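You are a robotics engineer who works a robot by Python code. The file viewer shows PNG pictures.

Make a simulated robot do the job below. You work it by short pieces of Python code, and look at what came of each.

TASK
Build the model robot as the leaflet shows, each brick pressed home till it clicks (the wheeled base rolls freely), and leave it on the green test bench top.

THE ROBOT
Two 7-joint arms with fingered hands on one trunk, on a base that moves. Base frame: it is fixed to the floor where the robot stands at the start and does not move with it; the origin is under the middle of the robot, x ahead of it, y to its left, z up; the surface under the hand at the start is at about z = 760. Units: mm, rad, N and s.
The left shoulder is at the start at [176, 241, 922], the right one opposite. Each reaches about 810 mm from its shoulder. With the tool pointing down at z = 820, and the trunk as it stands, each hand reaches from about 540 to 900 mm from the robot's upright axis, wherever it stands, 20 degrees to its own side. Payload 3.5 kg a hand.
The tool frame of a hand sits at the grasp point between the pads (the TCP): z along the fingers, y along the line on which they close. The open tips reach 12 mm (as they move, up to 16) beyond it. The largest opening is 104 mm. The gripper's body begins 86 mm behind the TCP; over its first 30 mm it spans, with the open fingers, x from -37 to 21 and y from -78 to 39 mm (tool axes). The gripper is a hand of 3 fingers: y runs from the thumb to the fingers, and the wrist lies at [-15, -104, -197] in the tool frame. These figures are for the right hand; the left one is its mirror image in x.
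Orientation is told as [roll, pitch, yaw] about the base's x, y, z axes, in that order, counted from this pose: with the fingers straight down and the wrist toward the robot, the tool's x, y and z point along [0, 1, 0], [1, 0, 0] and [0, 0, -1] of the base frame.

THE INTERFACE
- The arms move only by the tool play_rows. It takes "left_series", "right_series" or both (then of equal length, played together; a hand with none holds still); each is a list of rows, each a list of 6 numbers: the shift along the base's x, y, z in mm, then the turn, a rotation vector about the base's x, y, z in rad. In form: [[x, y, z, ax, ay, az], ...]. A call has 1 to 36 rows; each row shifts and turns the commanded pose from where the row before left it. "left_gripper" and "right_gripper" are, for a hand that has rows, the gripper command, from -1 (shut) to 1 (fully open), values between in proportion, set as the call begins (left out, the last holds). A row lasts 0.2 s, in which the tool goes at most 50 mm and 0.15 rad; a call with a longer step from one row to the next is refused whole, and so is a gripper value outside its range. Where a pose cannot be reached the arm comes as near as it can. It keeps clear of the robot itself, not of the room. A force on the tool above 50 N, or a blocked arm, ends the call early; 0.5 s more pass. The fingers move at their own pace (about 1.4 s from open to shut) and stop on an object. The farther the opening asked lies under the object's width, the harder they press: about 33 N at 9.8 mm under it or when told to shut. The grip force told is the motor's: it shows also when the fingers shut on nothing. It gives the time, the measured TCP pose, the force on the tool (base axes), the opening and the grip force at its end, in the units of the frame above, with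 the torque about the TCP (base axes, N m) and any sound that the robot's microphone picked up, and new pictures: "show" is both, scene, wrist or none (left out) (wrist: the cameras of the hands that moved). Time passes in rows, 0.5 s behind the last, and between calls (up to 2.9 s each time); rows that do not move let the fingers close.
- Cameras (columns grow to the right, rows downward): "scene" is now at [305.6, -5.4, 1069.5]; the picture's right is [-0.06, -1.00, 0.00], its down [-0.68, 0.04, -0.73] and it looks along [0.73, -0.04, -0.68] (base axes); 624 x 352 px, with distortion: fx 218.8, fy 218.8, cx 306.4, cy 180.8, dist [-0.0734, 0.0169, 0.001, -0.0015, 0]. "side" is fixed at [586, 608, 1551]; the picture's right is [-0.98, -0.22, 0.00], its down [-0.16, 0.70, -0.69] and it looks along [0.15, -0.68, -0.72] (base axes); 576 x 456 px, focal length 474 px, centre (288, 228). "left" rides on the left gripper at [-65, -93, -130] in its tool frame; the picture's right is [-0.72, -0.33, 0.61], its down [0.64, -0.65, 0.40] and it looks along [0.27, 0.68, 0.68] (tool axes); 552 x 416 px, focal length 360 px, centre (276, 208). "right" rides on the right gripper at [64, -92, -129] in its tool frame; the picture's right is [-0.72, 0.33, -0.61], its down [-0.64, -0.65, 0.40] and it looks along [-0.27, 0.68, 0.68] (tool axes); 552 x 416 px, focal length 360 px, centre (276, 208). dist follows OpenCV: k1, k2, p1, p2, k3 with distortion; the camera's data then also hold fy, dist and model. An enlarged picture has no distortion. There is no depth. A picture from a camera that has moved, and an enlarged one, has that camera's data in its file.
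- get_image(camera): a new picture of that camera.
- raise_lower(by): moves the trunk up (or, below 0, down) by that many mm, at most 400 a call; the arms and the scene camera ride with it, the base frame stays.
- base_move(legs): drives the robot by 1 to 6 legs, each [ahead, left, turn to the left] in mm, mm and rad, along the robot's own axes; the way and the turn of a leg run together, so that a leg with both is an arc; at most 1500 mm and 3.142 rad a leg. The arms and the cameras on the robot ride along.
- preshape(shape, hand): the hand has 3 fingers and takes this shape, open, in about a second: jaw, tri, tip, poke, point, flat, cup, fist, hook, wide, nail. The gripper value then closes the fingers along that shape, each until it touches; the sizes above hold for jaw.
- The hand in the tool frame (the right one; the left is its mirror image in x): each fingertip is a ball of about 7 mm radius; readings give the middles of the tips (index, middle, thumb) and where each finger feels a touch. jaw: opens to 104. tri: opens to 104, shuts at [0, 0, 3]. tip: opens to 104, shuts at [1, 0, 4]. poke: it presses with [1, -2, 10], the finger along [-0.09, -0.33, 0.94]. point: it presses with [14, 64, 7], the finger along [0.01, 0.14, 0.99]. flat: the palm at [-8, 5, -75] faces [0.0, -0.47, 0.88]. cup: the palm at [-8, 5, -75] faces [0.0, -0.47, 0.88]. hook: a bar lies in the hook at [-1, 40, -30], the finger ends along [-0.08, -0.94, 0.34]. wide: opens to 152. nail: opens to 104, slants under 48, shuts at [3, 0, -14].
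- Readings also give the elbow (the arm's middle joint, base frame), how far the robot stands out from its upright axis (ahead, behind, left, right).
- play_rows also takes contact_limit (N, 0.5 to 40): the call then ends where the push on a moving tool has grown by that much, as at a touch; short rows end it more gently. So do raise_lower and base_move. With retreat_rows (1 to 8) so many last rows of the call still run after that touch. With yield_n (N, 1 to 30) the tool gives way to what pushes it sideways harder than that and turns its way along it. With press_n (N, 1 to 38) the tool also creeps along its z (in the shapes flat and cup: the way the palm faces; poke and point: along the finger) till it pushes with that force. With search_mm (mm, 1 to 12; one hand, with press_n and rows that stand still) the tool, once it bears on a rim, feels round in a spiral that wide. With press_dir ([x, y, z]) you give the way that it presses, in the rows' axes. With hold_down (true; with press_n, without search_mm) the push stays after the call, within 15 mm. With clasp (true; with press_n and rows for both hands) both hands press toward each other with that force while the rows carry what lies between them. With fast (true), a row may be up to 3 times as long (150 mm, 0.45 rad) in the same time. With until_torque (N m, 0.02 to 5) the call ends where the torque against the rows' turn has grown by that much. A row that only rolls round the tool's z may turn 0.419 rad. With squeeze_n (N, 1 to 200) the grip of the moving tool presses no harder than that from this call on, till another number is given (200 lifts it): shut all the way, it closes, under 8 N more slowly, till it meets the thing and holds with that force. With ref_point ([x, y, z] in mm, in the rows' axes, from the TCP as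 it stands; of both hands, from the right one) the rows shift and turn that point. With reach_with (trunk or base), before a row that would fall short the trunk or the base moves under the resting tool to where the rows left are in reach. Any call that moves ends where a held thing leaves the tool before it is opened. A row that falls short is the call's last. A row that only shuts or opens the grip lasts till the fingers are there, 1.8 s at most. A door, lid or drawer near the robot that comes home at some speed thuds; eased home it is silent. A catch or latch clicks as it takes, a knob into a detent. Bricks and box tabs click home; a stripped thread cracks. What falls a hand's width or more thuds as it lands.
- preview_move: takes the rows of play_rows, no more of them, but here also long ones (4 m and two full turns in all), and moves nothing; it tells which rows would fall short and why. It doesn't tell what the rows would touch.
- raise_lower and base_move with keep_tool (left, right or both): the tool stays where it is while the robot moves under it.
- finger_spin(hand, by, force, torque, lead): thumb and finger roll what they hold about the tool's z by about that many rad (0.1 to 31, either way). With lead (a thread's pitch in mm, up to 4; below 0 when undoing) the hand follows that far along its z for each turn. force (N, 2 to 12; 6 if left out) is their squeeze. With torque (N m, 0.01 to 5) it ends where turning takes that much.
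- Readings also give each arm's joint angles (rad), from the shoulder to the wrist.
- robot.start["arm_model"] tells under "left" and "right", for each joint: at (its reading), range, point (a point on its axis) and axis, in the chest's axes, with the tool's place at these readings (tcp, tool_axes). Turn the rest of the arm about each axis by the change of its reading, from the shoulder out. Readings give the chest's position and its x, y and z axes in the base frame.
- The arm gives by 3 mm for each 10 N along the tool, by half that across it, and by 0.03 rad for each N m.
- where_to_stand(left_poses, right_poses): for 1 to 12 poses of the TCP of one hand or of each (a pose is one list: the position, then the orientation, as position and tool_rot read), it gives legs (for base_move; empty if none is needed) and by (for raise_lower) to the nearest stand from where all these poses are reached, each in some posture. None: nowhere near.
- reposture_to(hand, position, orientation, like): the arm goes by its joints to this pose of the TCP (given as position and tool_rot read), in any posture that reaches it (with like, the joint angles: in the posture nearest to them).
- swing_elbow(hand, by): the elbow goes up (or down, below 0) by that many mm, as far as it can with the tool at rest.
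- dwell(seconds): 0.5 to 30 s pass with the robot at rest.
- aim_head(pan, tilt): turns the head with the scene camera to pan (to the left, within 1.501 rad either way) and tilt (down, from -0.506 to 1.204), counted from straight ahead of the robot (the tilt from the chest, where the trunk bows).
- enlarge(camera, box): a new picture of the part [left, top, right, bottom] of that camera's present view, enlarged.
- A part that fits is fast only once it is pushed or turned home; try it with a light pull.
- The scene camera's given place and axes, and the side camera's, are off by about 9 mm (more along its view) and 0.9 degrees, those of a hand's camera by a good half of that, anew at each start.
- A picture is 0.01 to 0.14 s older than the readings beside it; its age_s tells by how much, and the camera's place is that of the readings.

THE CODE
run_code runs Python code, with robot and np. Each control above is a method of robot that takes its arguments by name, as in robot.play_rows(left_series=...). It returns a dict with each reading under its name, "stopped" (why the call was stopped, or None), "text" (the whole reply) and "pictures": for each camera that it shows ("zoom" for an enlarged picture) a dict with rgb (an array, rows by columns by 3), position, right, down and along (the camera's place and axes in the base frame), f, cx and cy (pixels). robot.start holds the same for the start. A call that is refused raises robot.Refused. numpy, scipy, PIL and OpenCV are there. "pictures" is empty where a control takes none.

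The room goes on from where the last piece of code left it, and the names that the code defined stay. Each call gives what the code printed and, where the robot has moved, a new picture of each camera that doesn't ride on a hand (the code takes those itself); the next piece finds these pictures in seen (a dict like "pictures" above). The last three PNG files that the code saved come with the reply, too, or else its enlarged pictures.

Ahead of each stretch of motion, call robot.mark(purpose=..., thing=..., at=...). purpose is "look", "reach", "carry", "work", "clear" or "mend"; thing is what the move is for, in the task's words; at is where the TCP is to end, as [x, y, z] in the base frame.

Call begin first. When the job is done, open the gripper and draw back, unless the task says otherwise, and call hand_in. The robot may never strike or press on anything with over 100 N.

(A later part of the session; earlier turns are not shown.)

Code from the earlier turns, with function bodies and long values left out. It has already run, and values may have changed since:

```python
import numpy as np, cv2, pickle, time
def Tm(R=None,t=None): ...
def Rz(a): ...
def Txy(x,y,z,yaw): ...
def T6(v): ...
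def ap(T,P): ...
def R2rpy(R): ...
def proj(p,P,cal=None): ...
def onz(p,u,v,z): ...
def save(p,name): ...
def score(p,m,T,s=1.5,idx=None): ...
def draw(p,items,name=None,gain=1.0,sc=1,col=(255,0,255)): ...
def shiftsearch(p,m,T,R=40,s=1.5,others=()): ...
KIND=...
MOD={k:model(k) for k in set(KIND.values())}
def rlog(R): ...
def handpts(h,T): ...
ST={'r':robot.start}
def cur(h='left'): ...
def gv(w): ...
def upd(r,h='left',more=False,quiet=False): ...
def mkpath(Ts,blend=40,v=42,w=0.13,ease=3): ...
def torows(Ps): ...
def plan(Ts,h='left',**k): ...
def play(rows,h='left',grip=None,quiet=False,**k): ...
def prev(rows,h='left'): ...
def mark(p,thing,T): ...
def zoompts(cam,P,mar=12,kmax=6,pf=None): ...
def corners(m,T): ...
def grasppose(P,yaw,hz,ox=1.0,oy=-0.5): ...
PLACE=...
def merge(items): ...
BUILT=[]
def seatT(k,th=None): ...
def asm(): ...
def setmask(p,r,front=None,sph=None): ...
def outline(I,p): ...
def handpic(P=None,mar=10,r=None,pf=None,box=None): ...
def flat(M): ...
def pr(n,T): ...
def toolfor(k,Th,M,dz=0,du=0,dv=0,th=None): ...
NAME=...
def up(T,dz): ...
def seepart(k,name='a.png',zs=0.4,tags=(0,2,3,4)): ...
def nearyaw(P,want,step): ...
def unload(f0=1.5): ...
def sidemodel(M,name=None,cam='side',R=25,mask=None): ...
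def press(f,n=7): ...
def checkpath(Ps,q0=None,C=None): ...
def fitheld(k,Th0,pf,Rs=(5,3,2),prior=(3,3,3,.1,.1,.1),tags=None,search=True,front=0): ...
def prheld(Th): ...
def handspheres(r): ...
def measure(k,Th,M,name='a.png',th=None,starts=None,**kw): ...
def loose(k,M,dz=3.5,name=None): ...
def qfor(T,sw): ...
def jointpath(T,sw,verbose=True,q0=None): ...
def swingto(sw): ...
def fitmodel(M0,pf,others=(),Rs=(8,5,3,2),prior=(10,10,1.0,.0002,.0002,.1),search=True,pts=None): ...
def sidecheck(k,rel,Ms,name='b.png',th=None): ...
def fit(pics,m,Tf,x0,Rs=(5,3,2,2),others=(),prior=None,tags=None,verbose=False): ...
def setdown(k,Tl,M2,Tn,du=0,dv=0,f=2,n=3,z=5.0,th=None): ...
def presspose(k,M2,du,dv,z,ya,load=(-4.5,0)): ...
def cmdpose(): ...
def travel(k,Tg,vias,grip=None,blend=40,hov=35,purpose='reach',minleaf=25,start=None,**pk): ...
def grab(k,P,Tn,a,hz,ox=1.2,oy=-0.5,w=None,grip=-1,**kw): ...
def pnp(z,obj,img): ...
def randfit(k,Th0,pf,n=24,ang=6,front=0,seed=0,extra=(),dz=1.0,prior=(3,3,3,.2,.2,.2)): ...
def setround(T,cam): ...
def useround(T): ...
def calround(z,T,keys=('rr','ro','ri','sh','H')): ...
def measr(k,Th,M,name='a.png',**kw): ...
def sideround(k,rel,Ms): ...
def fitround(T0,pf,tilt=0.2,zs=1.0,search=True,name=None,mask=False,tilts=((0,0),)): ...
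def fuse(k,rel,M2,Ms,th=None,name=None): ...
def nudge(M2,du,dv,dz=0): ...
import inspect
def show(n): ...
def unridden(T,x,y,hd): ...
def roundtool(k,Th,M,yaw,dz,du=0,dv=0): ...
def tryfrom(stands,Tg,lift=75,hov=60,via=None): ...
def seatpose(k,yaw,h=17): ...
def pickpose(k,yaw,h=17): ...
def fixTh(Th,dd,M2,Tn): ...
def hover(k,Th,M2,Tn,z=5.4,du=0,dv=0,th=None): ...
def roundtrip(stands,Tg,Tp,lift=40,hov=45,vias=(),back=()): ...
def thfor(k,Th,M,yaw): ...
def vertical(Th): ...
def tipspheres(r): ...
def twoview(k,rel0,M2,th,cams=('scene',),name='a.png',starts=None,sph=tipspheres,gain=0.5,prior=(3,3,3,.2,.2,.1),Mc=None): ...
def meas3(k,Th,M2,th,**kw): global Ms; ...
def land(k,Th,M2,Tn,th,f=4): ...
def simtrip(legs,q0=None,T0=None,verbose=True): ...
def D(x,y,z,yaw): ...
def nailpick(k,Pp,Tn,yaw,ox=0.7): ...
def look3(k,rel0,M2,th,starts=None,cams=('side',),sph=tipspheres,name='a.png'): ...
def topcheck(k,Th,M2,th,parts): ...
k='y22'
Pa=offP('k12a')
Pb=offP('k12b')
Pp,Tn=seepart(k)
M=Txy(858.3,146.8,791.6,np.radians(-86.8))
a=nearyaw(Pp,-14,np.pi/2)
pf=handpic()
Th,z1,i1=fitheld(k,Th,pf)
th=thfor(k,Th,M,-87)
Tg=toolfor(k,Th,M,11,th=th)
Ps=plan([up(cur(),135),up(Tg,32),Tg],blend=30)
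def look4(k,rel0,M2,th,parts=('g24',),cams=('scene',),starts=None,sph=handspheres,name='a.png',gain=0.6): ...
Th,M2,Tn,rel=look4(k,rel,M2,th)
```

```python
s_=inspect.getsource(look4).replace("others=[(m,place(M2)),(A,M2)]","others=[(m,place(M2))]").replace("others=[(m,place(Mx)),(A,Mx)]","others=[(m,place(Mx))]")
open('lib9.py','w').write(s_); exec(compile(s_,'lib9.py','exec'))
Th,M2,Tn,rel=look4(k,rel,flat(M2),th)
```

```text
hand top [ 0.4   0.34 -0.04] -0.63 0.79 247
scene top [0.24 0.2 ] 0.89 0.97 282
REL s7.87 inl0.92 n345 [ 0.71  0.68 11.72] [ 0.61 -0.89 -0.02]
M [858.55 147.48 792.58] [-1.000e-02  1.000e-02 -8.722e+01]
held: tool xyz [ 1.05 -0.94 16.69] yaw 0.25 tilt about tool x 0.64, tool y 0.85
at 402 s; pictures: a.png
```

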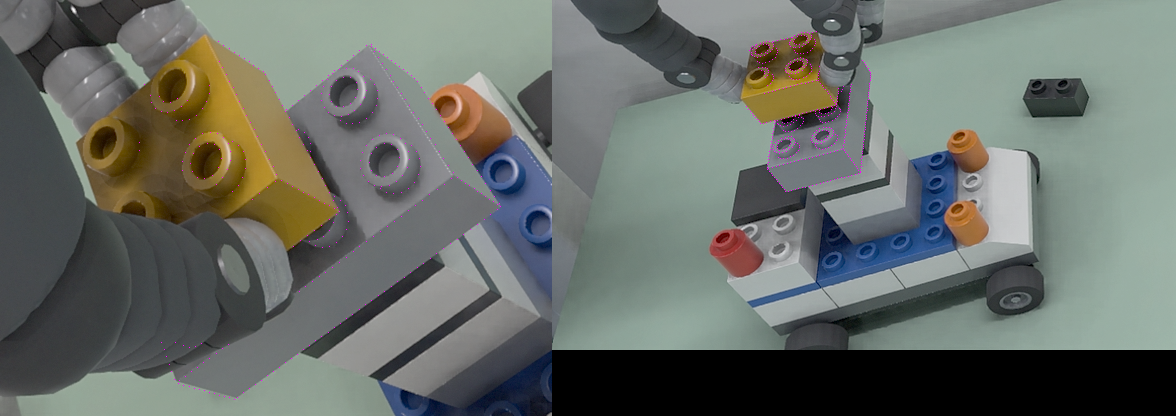

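```python
hover(k,Th,M2,Tn,6.0,th=th); Th,M2,Tn,rel=look4(k,Tm(None,[0,0,6]),M2,th,starts=[(0,0,0,0,0),(0,0,1.5,0,0),(0,0,-1.5,0,0)])
e=rel[:2,3]
if np.linalg.norm(e)<1.0 and abs(np.arctan2(rel[1,0],rel[0,0]))<0.015:
    mark('work',NAME[k],toolfor(k,Th,M2,0,th=th))
    play([nudge(M2,-0.8*e[0],-0.8*e[1],0)]+[[0]*6]*4,press_n=4,press_dir=[0,0,-1]); Th,M2,Tn,rel=look4(k,Tm(None,[0,0,3.7]),M2,th)
```

```text
t402.5 stop=None pos[857.4, 147.9, 930.9] rot[ -1.   -0.7 -87.5] F[0.1, -1.3, 0.1] M[0.03, -0.02, 0.02] w27.8 gf12.0
   tips [[-5.9, 20.5, 3.7], [10.9, 19.8, 2.5], [0.2, -20.8, 3.2]] q [ 1.11  0.98 -0.91  1.33  1.82 -1.34 -1.11] sw108 mg0.67 clr [247. 134. 184.]
   | left_touch: [[-6.2, 15.8, 4.0], [11.1, 14.9, 2.9], [-0.2, -16.8, 2.9]]
   | left joints allow a turn about the tool's z of: [1.92, -3.84]
hand top [ 0.36  0.25 -0.04] -0.64 0.86 222
scene top [0.28 0.11] 0.9 0.97 232
REL s7.96 inl0.92 n348 [-0.92 -0.16  6.12] [-0.25 -0.1   0.03]
M [858.49 147.29 793.13] [-1.000e-02  1.000e-02 -8.724e+01]
held: tool xyz [ 1.07 -0.91 16.84] yaw 0.26 tilt about tool x 0.70, tool y 0.76
t403.8 stop=None pos[857.4, 146.2, 926.9] rot[ -0.8  -0.9 -87.4] F[-0.3, -0.4, 4.7] M[0.02, -0.04, 0.01] w27.7 gf12.0
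   tips [[-5.9, 20.5, 3.7], [10.9, 19.8, 2.5], [0.2, -20.8, 3.2]] q [ 1.1   0.97 -0.91  1.32  1.81 -1.33 -1.11] sw108 mg0.68 clr [246. 135. 184.]
   | left_mean force: [-0.12, 0.11, 2.85]
   | left_touch: [[-6.3, 15.3, 4.0], [11.2, 15.0, 2.8], [-0.3, -15.9, 2.5]]
   | left joints allow a turn about the tool's z of: [1.92, -3.84]
hand top [ 0.37  0.06 -0.05] -0.63 0.84 218
scene top [0.22 0.06] 0.9 0.98 225
REL s7.82 inl0.95 n340 [-0.05  0.12  3.11] [ 0.12 -0.02  0.23]
M [858.63 145.87 792.22] [-0.000e+00  1.000e-02 -8.741e+01]
held: tool xyz [ 1.18 -0.9  16.37] yaw 0.28 tilt about tool x 0.90, tool y 0.96
at 404 s; pictures: scene, side, a.png
```

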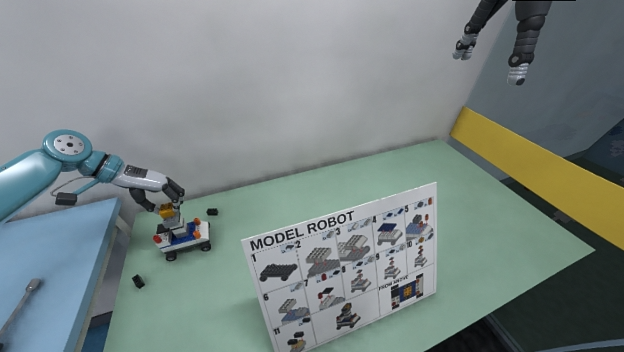

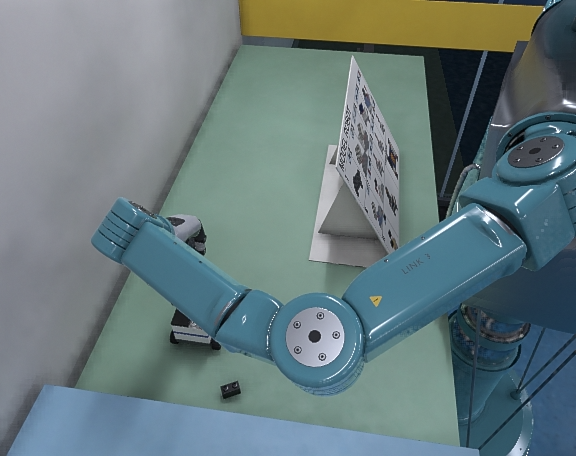

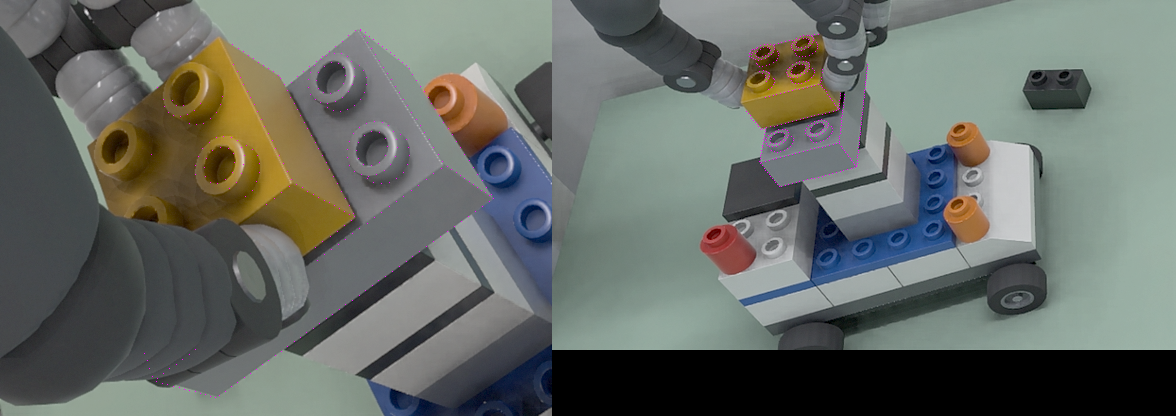

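```python
r=press(18,8); Th,M2,Tn,rel=look4(k,Tm(None,[0,0,0]),M2,th,starts=[(0,0,0,0,0),(0,0,1.5,0,0),(0,0,3,0,0)])
```

```text
t405.8 stop=None pos[856.6, 143.9, 916.1] rot[ -0.7  -1.1 -87.4] F[0.3, -0.3, 13.2] M[0.03, 0.01, -0.02] w28.7 gf11.6
   tips [[-7.3, 19.3, 2.9], [10.9, 19.8, 2.5], [0.2, -20.8, 3.2]] q [ 1.09  0.96 -0.91  1.31  1.81 -1.32 -1.13] sw108 mg0.69 clr [247. 134. 179.]
   | left_mean force: [-0.08, -0.05, 12.02]
   | left_touch: [[-5.9, 15.3, 2.9], [11.1, 15.0, 2.4], [0.1, -16.1, 3.1]]
   | left joints allow a turn about the tool's z of: [1.745, -3.84]
   | heard: click
hand top [ 0.28  0.22 -0.02] -0.43 0.85 192
scene top [0.18 0.06] 0.89 0.97 195
REL s7.22 inl0.92 n315 [0.17 0.02 0.05] [ 0.05  0.04 -0.22]
M [857.68 144.8  791.6 ] [-1.000e-02  1.000e-02 -8.723e+01]
held: tool xyz [ 0.91 -0.94 10.05] yaw 0.04 tilt about tool x 1.13, tool y 0.77
at 406 s; pictures: scene, side, a.png
```

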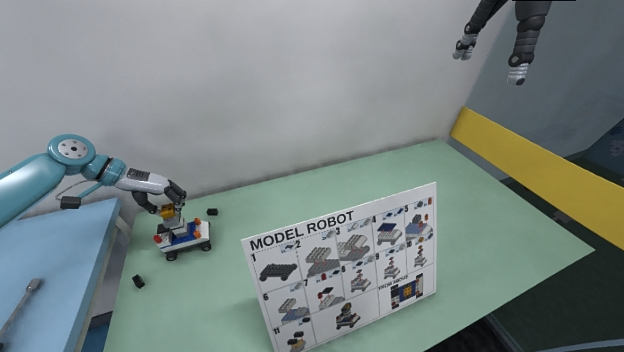

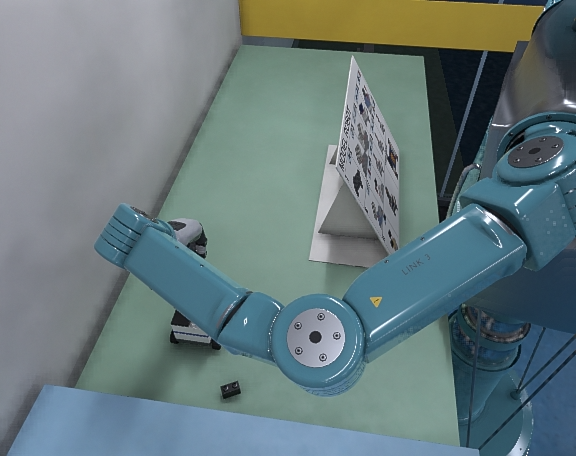

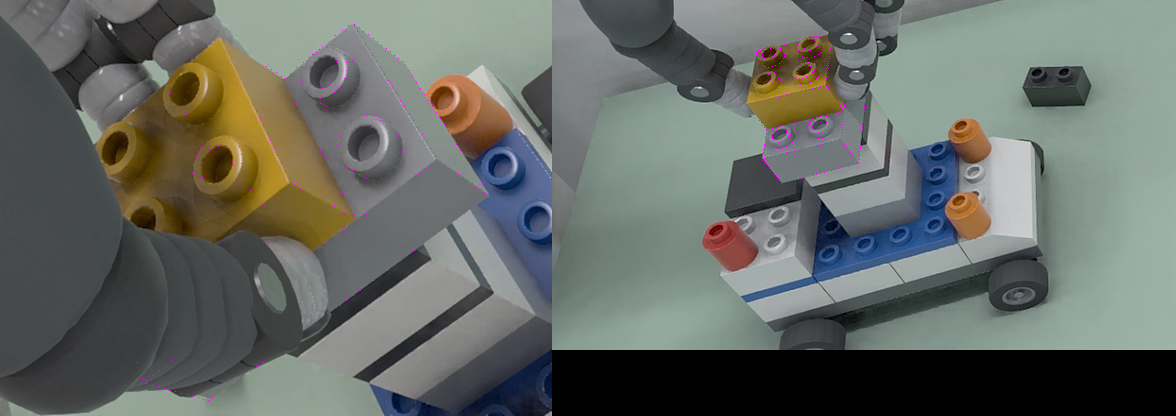

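```python
BUILT.append('y22'); M=M2.copy(); M=Txy(857.6,145.2,791.6,np.radians(-86.8))
Tpa=seatpose('k12a',-87,17); Tpb=seatpose('k12b',-87,17)
for yw in (32,-148):
    Tb=grasppose(Pb,nearyaw(Pb,yw,np.pi),17.5,-0.3); print('k12b',yw); ym=(yw-87)/2
    simtrip([[40,D(790,235,950,ym),up(Tb,80),Tb],[150,D(790,215,965,ym),up(Tpb,40),Tpb]])
Ta=grasppose(Pa,nearyaw(Pa,-105,np.pi),17.5,-0.3)
for A_ in [(298,-70,-35),(298,-62,-30),(298,-90,-38)]:
    print('k12a',A_); simtrip([[45,(D(950,60,965,-103),A_)],A_,[up(Ta,80),Ta],[170,up(Tpa,40),Tpa]])
```

```text
k12b 32
   arm to [765. 275. 777.] min leaf 203 wall 135 blue 23 joint margin 0.31; end [224.5, 235.5, 23.2, 0.5, 78.3] maxdq 0.25
   arm to [834. 144. 924.] min leaf 203 wall 161 blue 23 joint margin 0.23; end [226.7, 160.7, 184.1, 0.7, 105.3] maxdq 0.21
   q [ 1.04  1.05 -0.9   1.48  1.8  -1.27 -1.04]
k12b -148
   arm to [765. 274. 777.] min leaf 241 wall 135 blue 26 joint margin 0.18; end [301.1, 138.7, 25.8, 0.3, 96.2] maxdq 0.15
   arm to [834. 144. 924.] min leaf 224 wall 139 blue 26 joint margin 0.06; end [226.7, 160.7, 184.1, 0.7, 104.9] maxdq 0.14
   q [ 1.05  1.05 -0.91  1.48  1.81 -1.27 -1.04]
k12a (298, -70, -35)
   arm to [830. 306. 965.] min leaf 245 wall 135 blue 155 joint margin 0.56; end [324.3, 164.2, 155.6, 0.6, 101.0] maxdq 0.08
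   drive (298, -70, -35) clr [214.  22. 156.] TCP [950.  60. 965.]
   arm to [957.  79. 777.] min leaf 177 wall 11 blue 152 joint margin 0.57; end [177.0, 10.5, 151.7, 0.7, 95.8] maxdq 0.12
   arm to [882. 147. 924.] min leaf 183 wall 11 blue 156 joint margin 0.39; end [224.5, 112.7, 185.3, 0.4, 63.8] maxdq 0.23
   q [ 0.71  1.77 -1.06  1.62  2.47 -0.89 -1.46]
k12a (298, -62, -30)
   arm to [862. 248. 965.] min leaf 245 wall 127 blue 163 joint margin 0.50; end [318.5, 126.9, 162.7, 0.5, 108.4] maxdq 0.09
   drive (298, -62, -30) clr [227.  22. 163.] TCP [950.  60. 965.]
   arm to [957.  79. 777.] min leaf 179 wall 10 blue 152 joint margin 0.49; end [179.3, 10.5, 151.6, 0.5, 104.9] maxdq 0.14
   arm to [882. 147. 924.] min leaf 188 wall 10 blue 156 joint margin 0.50; end [245.3, 112.6, 185.2, 0.6, 77.1] maxdq 0.22
   q [ 0.74  1.59 -0.91  1.59  2.22 -0.99 -1.27]
k12a (298, -90, -38)
   arm to [802. 353. 965.] min leaf 245 wall 135 blue 155 joint margin 0.60; end [324.3, 194.9, 155.6, 0.6, 93.0] maxdq 0.09
   drive (298, -90, -38) clr [199.  22. 156.] TCP [950.  60. 965.]
   arm to [957.  79. 777.] min leaf 162 wall 11 blue 152 joint margin 0.62; end [161.9, 10.5, 151.8, 0.7, 87.6] maxdq 0.12
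   arm to [882. 147. 924.] min leaf 168 wall 11 blue 157 joint margin 0.22; end [206.3, 112.7, 185.4, 0.2, 55.8] maxdq 0.22
   q [ 0.73  1.88 -1.21  1.59  2.64 -0.89 -1.64]
at 406 s; pictures: none, as the robot has not moved
```

```python
k='k12b'; Tg=grasppose(Pb,nearyaw(Pb,32,np.pi),17.5,-0.3)
mark('clear',NAME['y22'],up(cur(),48)); unload(); play([[0]*6]*1,grip=gv(46),squeeze_n=200,quiet=True)
play(torows(plan([up(cur(),47)],v=22,ease=2)),quiet=True)
mark('reach',NAME[k],Tg); upd(robot.preshape(shape='tip',hand='left'),quiet=True)
r=travel(k,Tg,[D(785,235,945,-20),up(Tg,85)],grip=gv(46),hov=35)
Pp,Tn=seepart(k); Ms=sidemodel(M,name='b.png')
```

```text
t406.7 stop=None pos[856.4, 145.5, 918.1] rot[ -1.   -0.8 -87.4] F[0.8, -0.1, 2.1] M[-0.01, 0.01, 0.02] w28.4 gf12.0
   tips [[-7.3, 19.3, 2.9], [10.9, 19.8, 2.5], [1.0, -22.1, 2.9]] q [ 1.09  0.96 -0.91  1.31  1.81 -1.32 -1.12] sw108 mg0.68 clr [246. 135. 179.]
   | left_touch: [[-6.2, 15.3, 2.3], [10.2, 15.5, 2.8], [-0.4, -15.9, 3.4]]
   | left joints allow a turn about the tool's z of: [1.92, -3.84]
min leaf 200 wall 143 blue 29 joint margin 0.29; end [214.7, 238.2, 29.5, 0.4, 79.0] maxdq 0.23
t415.4 stop=None pos[764.1, 275.8, 811.8] rot[-0.2  0.2 32.3] F[0.3, -0.4, -0.6] M[0.02, 0.0, 0.02] w46.0 gf0.0
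   tips [[-0.3, 30.4, 3.7], [9.4, -3.8, -47.4], [0.1, -30.8, 3.5]] q [ 0.67  1.36 -1.16  2.08  0.4  -1.24  1.83] sw79 mg0.43 clr [215. 239.  29.]
   | left joints allow a turn about the tool's z of: [0.873, -1.745]
k12b seen [764.6 273.8 759.1] d [-1.3 -0.4 -0. ] dyaw 0.6 {'n': 143, 'nvis': 171, 'med': 0.51, 'inl': 0.76}
side M [859.62 146.62 791.6 ] [  0.     0.   -86.91]
{'n': 2761, 'nvis': 2965, 'med': 0.5, 'inl': 0.8}
at 415 s; pictures: scene, side, a.png, b.png
```

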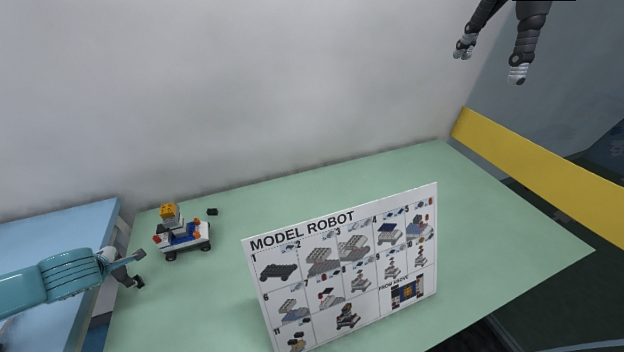

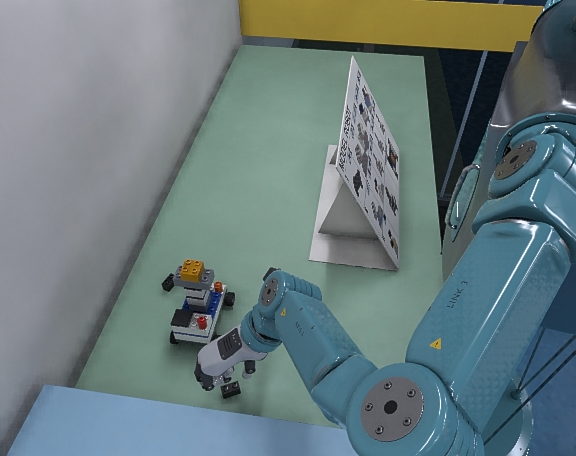

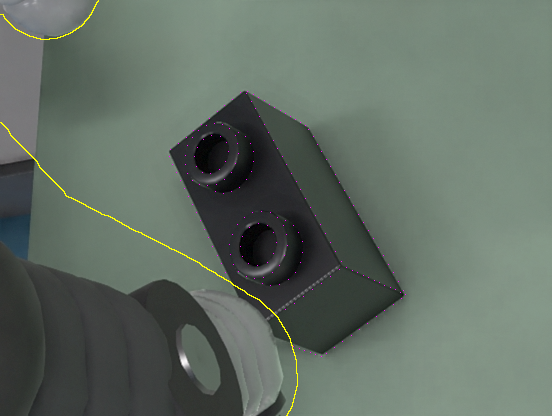

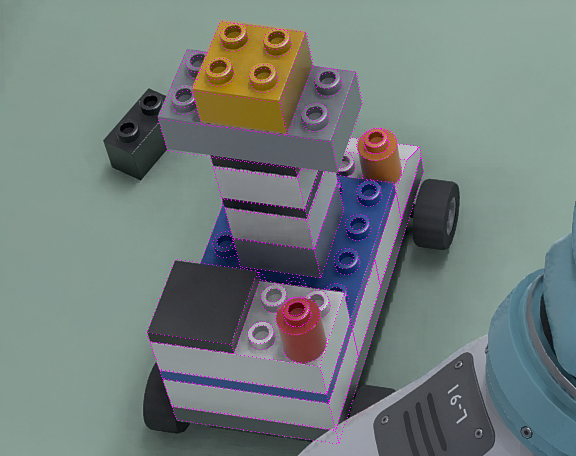

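```python
def tippick(k,Pp,Tn,yaw,hz=17.8,ox=-0.2,oy=-0.5,sq=9):
    a=nearyaw(Pp,yaw,np.pi); Tg=grasppose(Pp,a,hz+2,ox,oy); mark('reach',NAME[k],up(Tg,-2))
    play(torows(mkpath([Tn,Tg],v=15,ease=2)),quiet=True)
    pf=handpic(); Th,z,info=fitheld(k,np.linalg.inv(pf['tool'])@Txy(Pp[0],Pp[1],Pp[2],a),pf); prheld(Th); print(info)
    e=np.array([Th[0,3]-ox,Th[1,3]-oy,Th[2,3]-hz]) if info['inl']>0.7 else np.array([0,0,2.]); e=np.clip(e,-3,3.5); dw=pf['tool'][:3,:3]@e
    play([[*dw,0,0,0]],quiet=True); play([[0]*6],grip=-1,squeeze_n=sq); Th=Tm(None,-e)@Th
    pf=handpic(); Th,z1,i1=fitheld(k,Th,pf); prheld(Th); print(i1); save(outline(draw(z1,[(MOD[KIND[k]],pf['tool']@Th)],gain=0.6),z1),'a.png'); return Th
Th=tippick(k,Pp,Tn,32)
M=Txy(858.0,147.0,791.8,np.radians(-86.9))
th=thfor(k,Th,M,-87); Tg=toolfor(k,Th,M,13,dv=-3.5,th=th); print(th,np.degrees(R2rpy(Tg[:3,:3])),Tg[:3,3])
Ps=plan([up(cur(),110),D(770,215,955,-30),up(Tg,28)@Tm(None,[-6,0,0]),Tg],blend=30); print(checkpath(Ps),prev(torows(Ps)))
```

```text
held: tool xyz [-0.04 -0.45 20.62] yaw -0.35 tilt about tool x 0.52, tool y -0.26
{'n': 162, 'nvis': 172, 'med': 0.3526593790002897, 'inl': 0.8641975308641975}
t418.8 stop=None pos[766.7, 274.2, 777.4] rot[ 0.3 -0.1 33.1] F[0.1, 0.1, -0.2] M[-0.02, 0.02, 0.01] w29.5 gf9.2
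   tips [[-1.4, 20.3, 3.9], [8.5, -3.8, -51.6], [-0.3, -20.9, 3.0]] q [ 0.63  1.28 -1.18  1.99  0.32 -1.22  1.87] sw79 mg0.53 clr [222. 238.  25.]
   | left_mean force: [-0.12, 0.06, 0.23]
   | left_touch: [[-1.0, 16.1, 3.5], -, [0.2, -16.1, 2.9]]
   | left joints allow a turn about the tool's z of: [0.873, -1.745]
held: tool xyz [-0.23  0.2  17.54] yaw -0.68 tilt about tool x 1.28, tool y -0.75
{'n': 119, 'nvis': 130, 'med': 0.2662109803284118, 'inl': 0.8991596638655462}
0 [  0.74778954  -1.27972016 -86.22258512] [830.50396415 146.10306651 937.53333835]
min leaf 194 wall 171 blue 25 joint margin 0.24; end [221.7, 170.8, 189.0, 0.8, 105.0] maxdq 0.23 every row is in reach
at 419 s; pictures: scene, side, a.png
```

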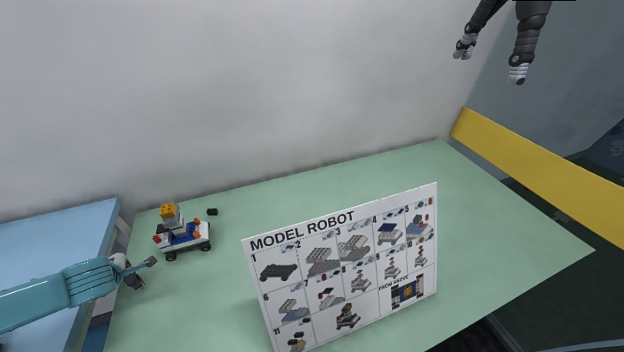

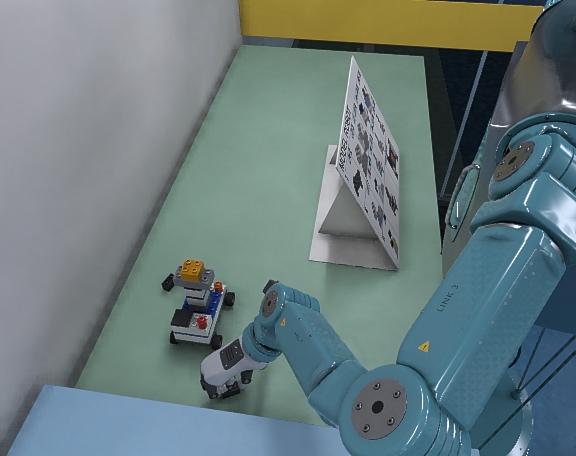

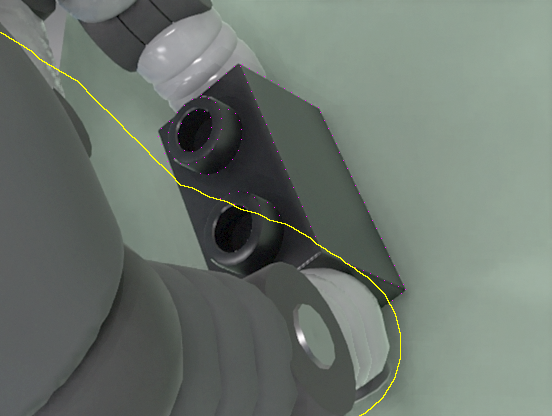

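```python
Tg=toolfor(k,Th,M,13,dv=-7,th=th)
Ps=plan([up(cur(),110),D(770,215,955,-30),up(Tg,26)@Tm(None,[-5,0,0]),Tg],blend=30); print(checkpath(Ps),prev(torows(Ps)))
mark('carry',NAME[k],toolfor(k,Th,M,0,th=th)); r=play(torows(Ps))
Th,M2,Tn,rel=measure(k,Th,M,th=th,name='b.png',starts=[(0,0,0),(0,0,5),(0,0,-5),(0,0,10),(0,0,-10)])
Th,M2,Tn,rel=look4(k,rel,M2,th,parts=('g24','y22'))
```

```text
min leaf 194 wall 174 blue 25 joint margin 0.24; end [218.9, 174.4, 189.0, 0.8, 104.5] maxdq 0.22 every row is in reach
t423.7 stop=None pos[826.0, 144.6, 936.2] rot[  0.6  -1.1 -86.1] F[0.3, -0.3, -0.4] M[-0.01, -0.01, 0.01] w28.1 gf8.9
   tips [[-0.5, 21.2, 3.9], [8.7, -2.5, -58.7], [-0.3, -20.9, 3.0]] q [ 1.01  1.09 -0.86  1.55  1.81 -1.25 -1.  ] sw105 mg0.75 clr [220. 173. 189.]
   | left_touch: [[0.4, 15.8, 4.2], -, [0.0, -14.6, 2.5]]
   | left joints allow a turn about the tool's z of: [2.269, -3.491]
held: tool xyz [-0.05  0.3  18.06] yaw -0.73 tilt about tool x 1.37, tool y -0.69
M [857.51 145.79 792.59] [-0.000e+00  1.000e-02 -8.682e+01]
fits {'n': 92, 'nvis': 98, 'med': 0.23, 'inl': 0.89} {'n': 1840, 'nvis': 2099, 'med': 0.46, 'inl': 0.82}
part rel. seat (u,v,z) [ 0.11 -6.98 11.79] [-0.13  0.26 -0.03]
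hand top [ 0.5   0.19 -0.04] -0.61 0.83 175
scene top [0.26 0.26] 0.9 0.94 253
REL s5.90 inl0.81 n222 [-0.68 -7.59 12.81] [-0.49  0.07  0.66]
M [857.7  145.31 792.57] [-0.000e+00  1.000e-02 -8.744e+01]
held: tool xyz [-0.47 -0.33 17.04] yaw -0.65 tilt about tool x 1.18, tool y -1.04
at 424 s; pictures: scene, side, b.png, a.png
```

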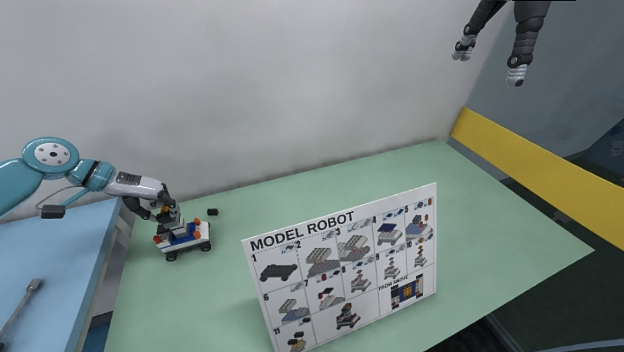

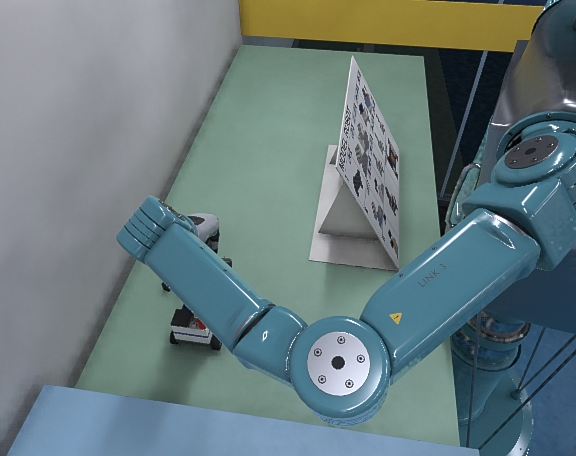

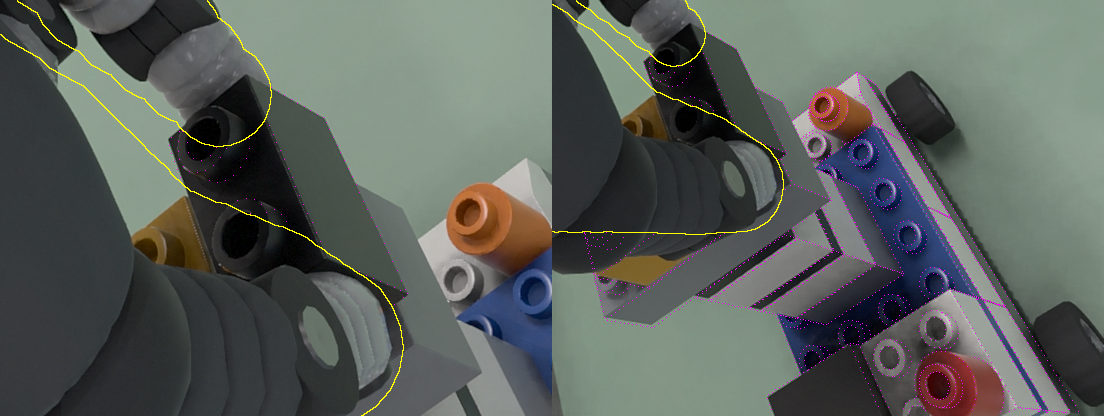

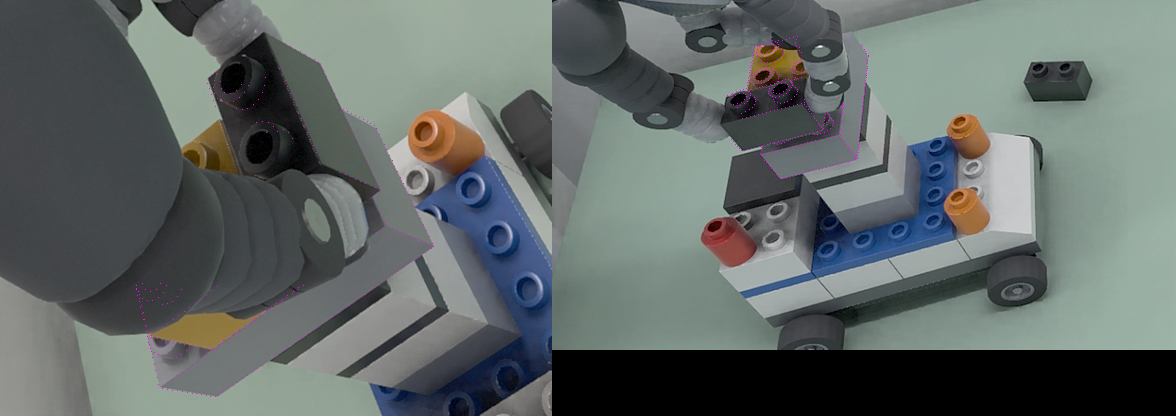

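```python
hover(k,Th,M2,Tn,6.3,dv=-1.0,th=th); Th,M2,Tn,rel=look4(k,Tm(None,[0,-1,6.3]),M2,th,parts=('g24','y22'),starts=[(0,0,0,0,0),(0,0,1.5,0,0),(0,0,-1.5,0,0),(0,1,0,0,0),(0,-1,0,0,0)])
```

```text
t424.6 stop=None pos[834.2, 144.3, 930.5] rot[  1.   -1.3 -87.1] F[-0.2, -0.3, 0.7] M[0.01, 0.01, 0.0] w24.5 gf8.6
   tips [[1.9, 20.9, 4.4], [8.7, -2.5, -58.7], [-0.6, -19.4, 3.2]] q [ 1.01  1.06 -0.86  1.5   1.81 -1.26 -1.05] sw106 mg0.75 clr [225. 165. 186.]
   | left_touch: [[-0.4, 15.5, 4.2], -, [-0.6, -15.3, 2.9]]
   | left joints allow a turn about the tool's z of: [2.269, -3.491]
hand top [ 0.42  0.28 -0.06] -0.59 0.74 174
scene top [0.23 0.34] 0.9 0.93 268
REL s6.18 inl0.90 n205 [ 1.02 -0.32  5.55] [-0.08 -0.2   3.46]
M [858.36 145.37 791.93] [-0.000e+00  1.000e-02 -8.741e+01]
held: tool xyz [-0.34  0.17 17.72] yaw 3.17 tilt about tool x 1.08, tool y -1.01
at 425 s; pictures: scene, side, a.png
```

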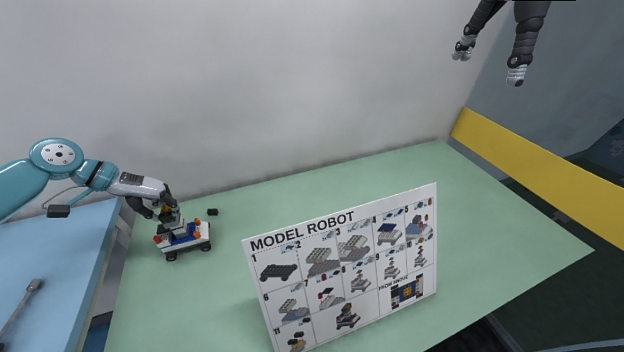

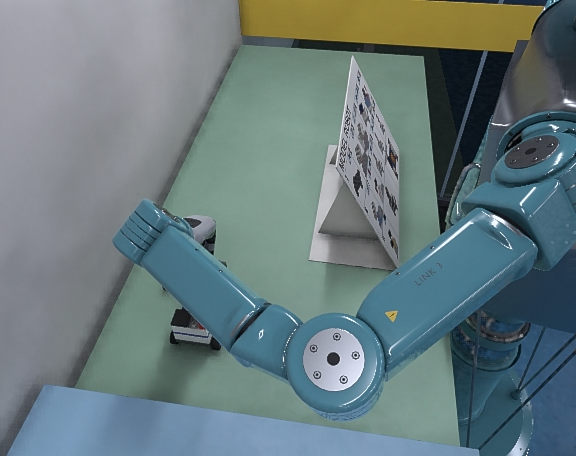

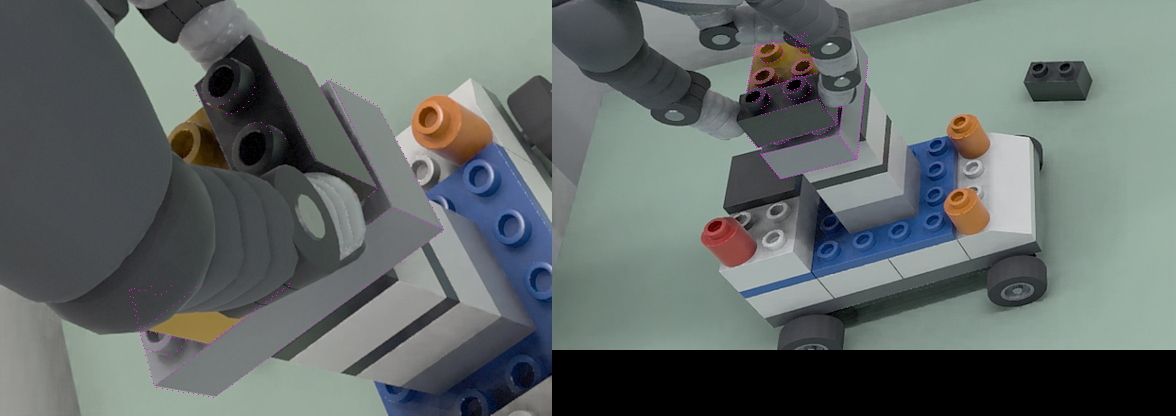

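```python
def trim(k,Th,M2,Tn,z,du,dv,th):
    Tp=Tn@Th; S=M2@Tm(None,[du,dv,z])@seatT(k,th); yw=rlog(S[:3,:3]@Tp[:3,:3].T)[2]
    Rr=Rz(yw); p=S[:3,3]+Rr@(Tn[:3,3]-Tp[:3,3]); return np.r_[p-Tn[:3,3],0,0,yw]
d=trim(k,Th,M2,Tn,5.5,0.1,-0.4,th); print(d.round(3)); play([d])
Th,M2,Tn,rel=look4(k,Tm(None,[0,-0.4,5.5]),M2,th,parts=('g24','y22'),starts=[(0,0,0,0,0),(0,0,1.,0,0),(0,0,-1.,0,0),(0,1,0,0,0),(0,-1,0,0,0)])
```

```text
[-0.091  0.913 -0.055  0.     0.    -0.06 ]
t425.4 stop=None pos[833.5, 147.5, 929.4] rot[  1.   -1.2 -90.6] F[0.4, 0.4, -0.6] M[-0.02, -0.01, -0.01] w25.5 gf9.4
   tips [[0.8, 20.8, 4.4], [8.7, -2.5, -58.7], [-1.6, -21.4, 3.1]] q [ 1.03  1.04 -0.86  1.47  1.82 -1.31 -1.12] sw107 mg0.70 clr [224. 159. 184.]
   | left_touch: [[0.4, 16.3, 3.4], -, [-1.0, -15.4, 2.8]]
   | left joints allow a turn about the tool's z of: [2.094, -3.665]
hand top [ 0.44  0.2  -0.05] -0.6 0.82 157
scene top [0.23 0.26] 0.88 0.92 255
REL s6.27 inl0.89 n217 [-0.62  0.2   5.43] [ 0.11 -0.11 -0.59]
M [858.15 146.22 792.47] [-0.00e+00  1.00e-02 -8.77e+01]
held: tool xyz [-0.25 -0.04 17.65] yaw 2.28 tilt about tool x 1.15, tool y -0.88
at 425 s; pictures: scene, side, a.png
```

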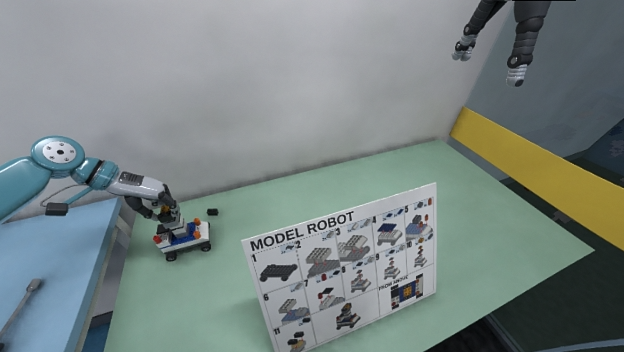

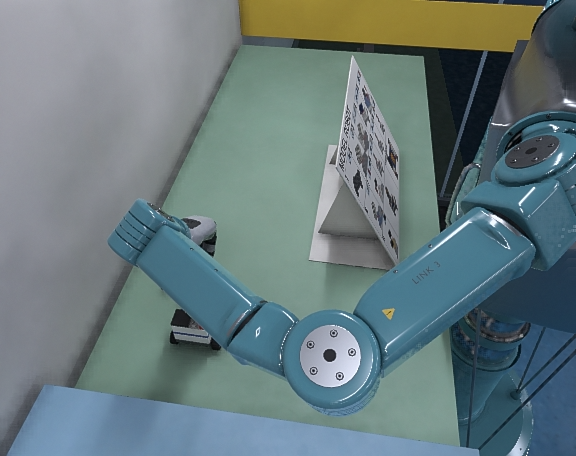

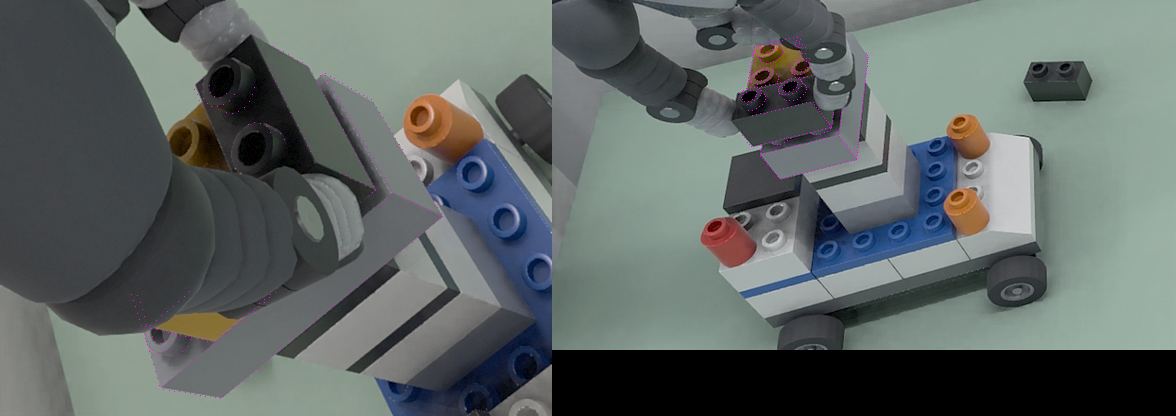

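```python
mark('work',NAME[k],toolfor(k,Th,M2,0,th=th))
play([nudge(M2,0.5,-0.15,0)]+[[0]*6]*4,press_n=2.5,press_dir=[0,0,-1])
Th,M2,Tn,rel=look4(k,Tm(None,[0,0,3.6]),M2,th,parts=('g24','y22'),starts=[(0,0,0,0,0),(0,0,1.,0,0),(0,0,-1.,0,0)])
```

```text
t426.7 stop=None pos[832.7, 145.8, 928.4] rot[  1.1  -1.3 -90.5] F[-1.0, 0.8, 3.7] M[0.01, -0.02, 0.02] w26.3 gf9.6
   tips [[0.8, 20.8, 4.4], [8.7, -2.5, -58.7], [0.1, -21.6, 3.2]] q [ 1.02  1.04 -0.86  1.47  1.82 -1.3  -1.12] sw107 mg0.71 clr [223. 160. 184.]
   | left_mean force: [-0.43, 0.1, 1.29]
   | left_touch: [[-0.2, 15.7, 4.2], -, [0.5, -14.9, 3.3]]
   | left joints allow a turn about the tool's z of: [2.094, -3.665]
hand top [ 0.43  0.19 -0.05] -0.58 0.74 168
scene top [0.31 0.26] 0.9 0.95 229
REL s6.34 inl0.85 n231 [-1.22 -0.5   4.15] [-0.18  0.21 -2.45]
M [858.59 144.76 792.33] [-0.000e+00  1.000e-02 -8.737e+01]
held: tool xyz [ 0.08 -0.27 16.94] yaw 0.68 tilt about tool x 1.49, tool y -1.24
at 427 s; pictures: scene, side, a.png
```

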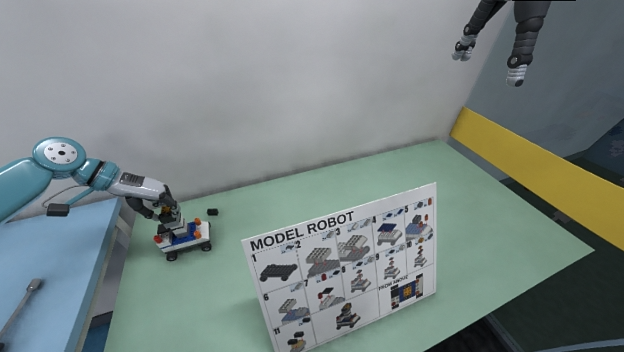

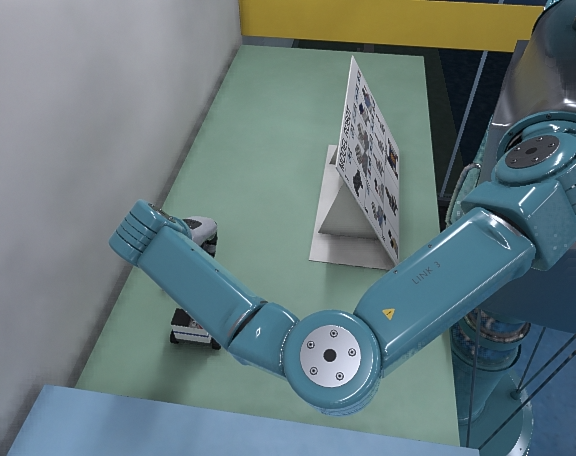

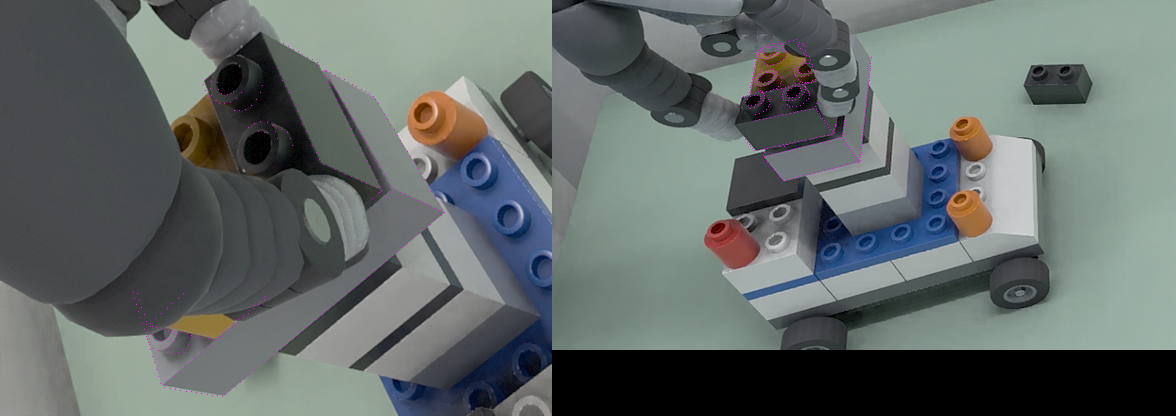

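```python
d=trim(k,Th,M2,Tn,4.15,0.0,-0.55,th); d[5]*=0.8; print(d.round(3))
play([nudge(M2,0,-0.4,3.2),d+nudge(M2,0,0.3,0)])
Th,M2,Tn,rel=look4(k,Tm(None,[0,-0.4,5.5]),M2,th,parts=('g24','y22'),starts=[(0,0,0,0,0),(0,0,1.,0,0),(0,0,-1.,0,0),(0,1,0,0,0),(0,-1,0,0,0)])
```

```text
[-0.003 -1.242  0.002  0.     0.     0.034]
t427.3 stop=None pos[831.8, 144.9, 928.9] rot[  1.   -1.3 -88.6] F[0.0, 0.0, -0.7] M[-0.02, 0.01, 0.01] w26.3 gf9.0
   tips [[0.8, 20.8, 4.4], [8.7, -2.5, -58.7], [0.6, -20.6, 3.5]] q [ 1.02  1.05 -0.86  1.49  1.81 -1.28 -1.07] sw106 mg0.73 clr [223. 163. 186.]
   | left_touch: [[-0.3, 16.6, 3.6], -, [0.9, -15.3, 2.8]]
   | left joints allow a turn about the tool's z of: [2.094, -3.491]
hand top [ 0.42  0.16 -0.05] -0.58 0.72 169
scene top [0.26 0.3 ] 0.88 0.96 244
REL s6.09 inl0.89 n209 [-0.67 -0.58  5.58] [ 0.53  0.67 -1.37]
M [858.19 144.35 792.05] [-0.000e+00  1.000e-02 -8.711e+01]
held: tool xyz [ 0.55 -0.3  17.38] yaw 0.07 tilt about tool x 1.90, tool y -0.49
at 427 s; pictures: scene, side, a.png
```

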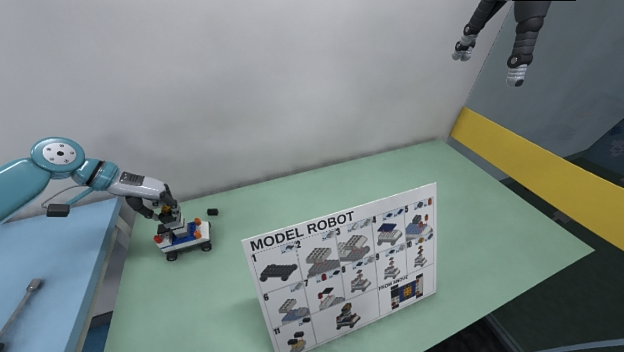

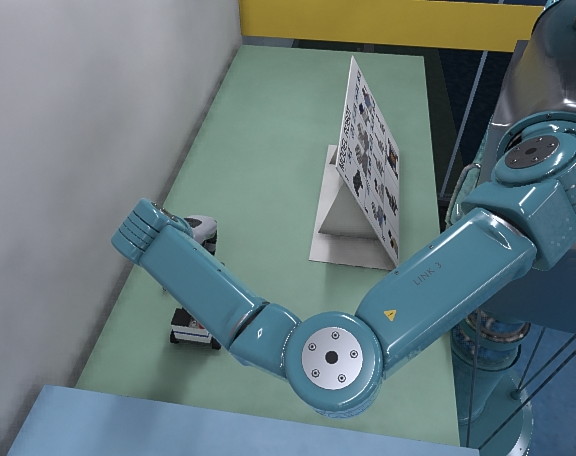

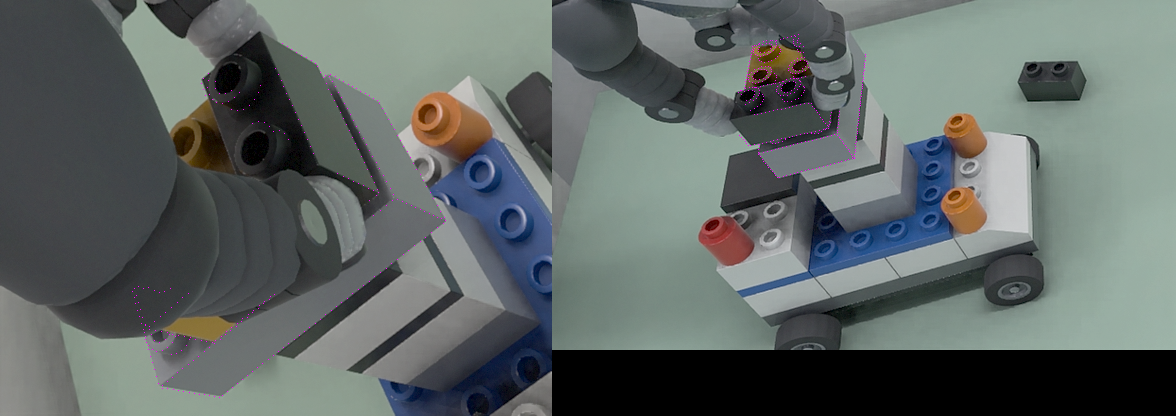

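```python
d=trim(k,Th,M2,Tn,4.9,0.15,-0.3,th); print(d.round(3)); play([d])
Th,M2,Tn,rel=look4(k,Tm(None,[0,-0.3,4.8]),M2,th,parts=('g24','y22'),starts=[(0,0,0,0,0),(0,0,1.,0,0),(0,0,-1.,0,0),(0,1,0,0,0),(0,-1,0,0,0)])
if abs(rel[0,3])<0.5 and abs(rel[1,3]+0.1)<0.5 and abs(np.arctan2(rel[1,0],rel[0,0]))<0.025:
    play([[0]*6]*4,press_n=2.5,press_dir=[0,0,-1])
    Th,M2,Tn,rel=look4(k,Tm(None,[0,0,3.6]),M2,th,parts=('g24','y22'),starts=[(0,0,0,0,0),(0,0,1.,0,0),(0,0,-1.,0,0)])
```

```text
[ 0.317 -0.829 -0.679  0.     0.     0.024]
t427.8 stop=None pos[832.0, 144.1, 930.3] rot[  1.1  -1.3 -87.1] F[0.2, 0.4, -0.1] M[-0.02, 0.03, 0.04] w26.3 gf8.7
   tips [[0.8, 20.8, 4.4], [8.7, -2.5, -58.7], [0.6, -20.6, 3.5]] q [ 1.01  1.06 -0.86  1.5   1.8  -1.26 -1.04] sw106 mg0.75 clr [225. 165. 185.]
   | left_touch: [[0.0, 16.4, 4.3], -, [1.8, -15.2, 3.7]]
   | left joints allow a turn about the tool's z of: [2.094, -3.491]
hand top [ 0.53  0.13 -0.04] -0.63 0.78 157
scene top [0.33 0.2 ] 0.89 0.9 254
REL s6.37 inl0.88 n225 [0.07 0.28 5.15] [0.56 0.44 0.16]
M [858.11 144.89 792.72] [ 0.000e+00  1.000e-02 -8.716e+01]
held: tool xyz [ 0.5  -0.23 17.4 ] yaw 0.06 tilt about tool x 1.66, tool y -0.43
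t428.8 stop=None pos[833.7, 144.1, 926.1] rot[  0.9  -1.4 -87. ] F[-0.9, -0.8, 2.0] M[0.01, 0.03, 0.0] w26.4 gf9.1
   tips [[0.8, 20.8, 4.4], [8.7, -2.5, -58.7], [0.6, -20.6, 3.5]] q [ 1.    1.05 -0.85  1.5   1.8  -1.26 -1.05] sw106 mg0.75 clr [224. 166. 185.]
   | left_mean force: [-0.42, -0.14, 1.04]
   | left_touch: [[0.4, 16.0, 3.6], -, [0.4, -15.3, 3.5]]
   | left joints allow a turn about the tool's z of: [2.094, -3.491]
hand top [ 0.34  0.27 -0.06] -0.54 0.7 145
scene top [0.29 0.28] 0.89 0.95 247
REL s6.15 inl0.90 n220 [-0.13 -0.06  3.19] [-0.67  0.38  0.33]
M [858.75 144.15 791.84] [-0.000e+00  1.000e-02 -8.739e+01]
held: tool xyz [ 0.15 -0.31 16.97] yaw 0.00 tilt about tool x 1.72, tool y -1.64
at 429 s; pictures: scene, side, a.png
```

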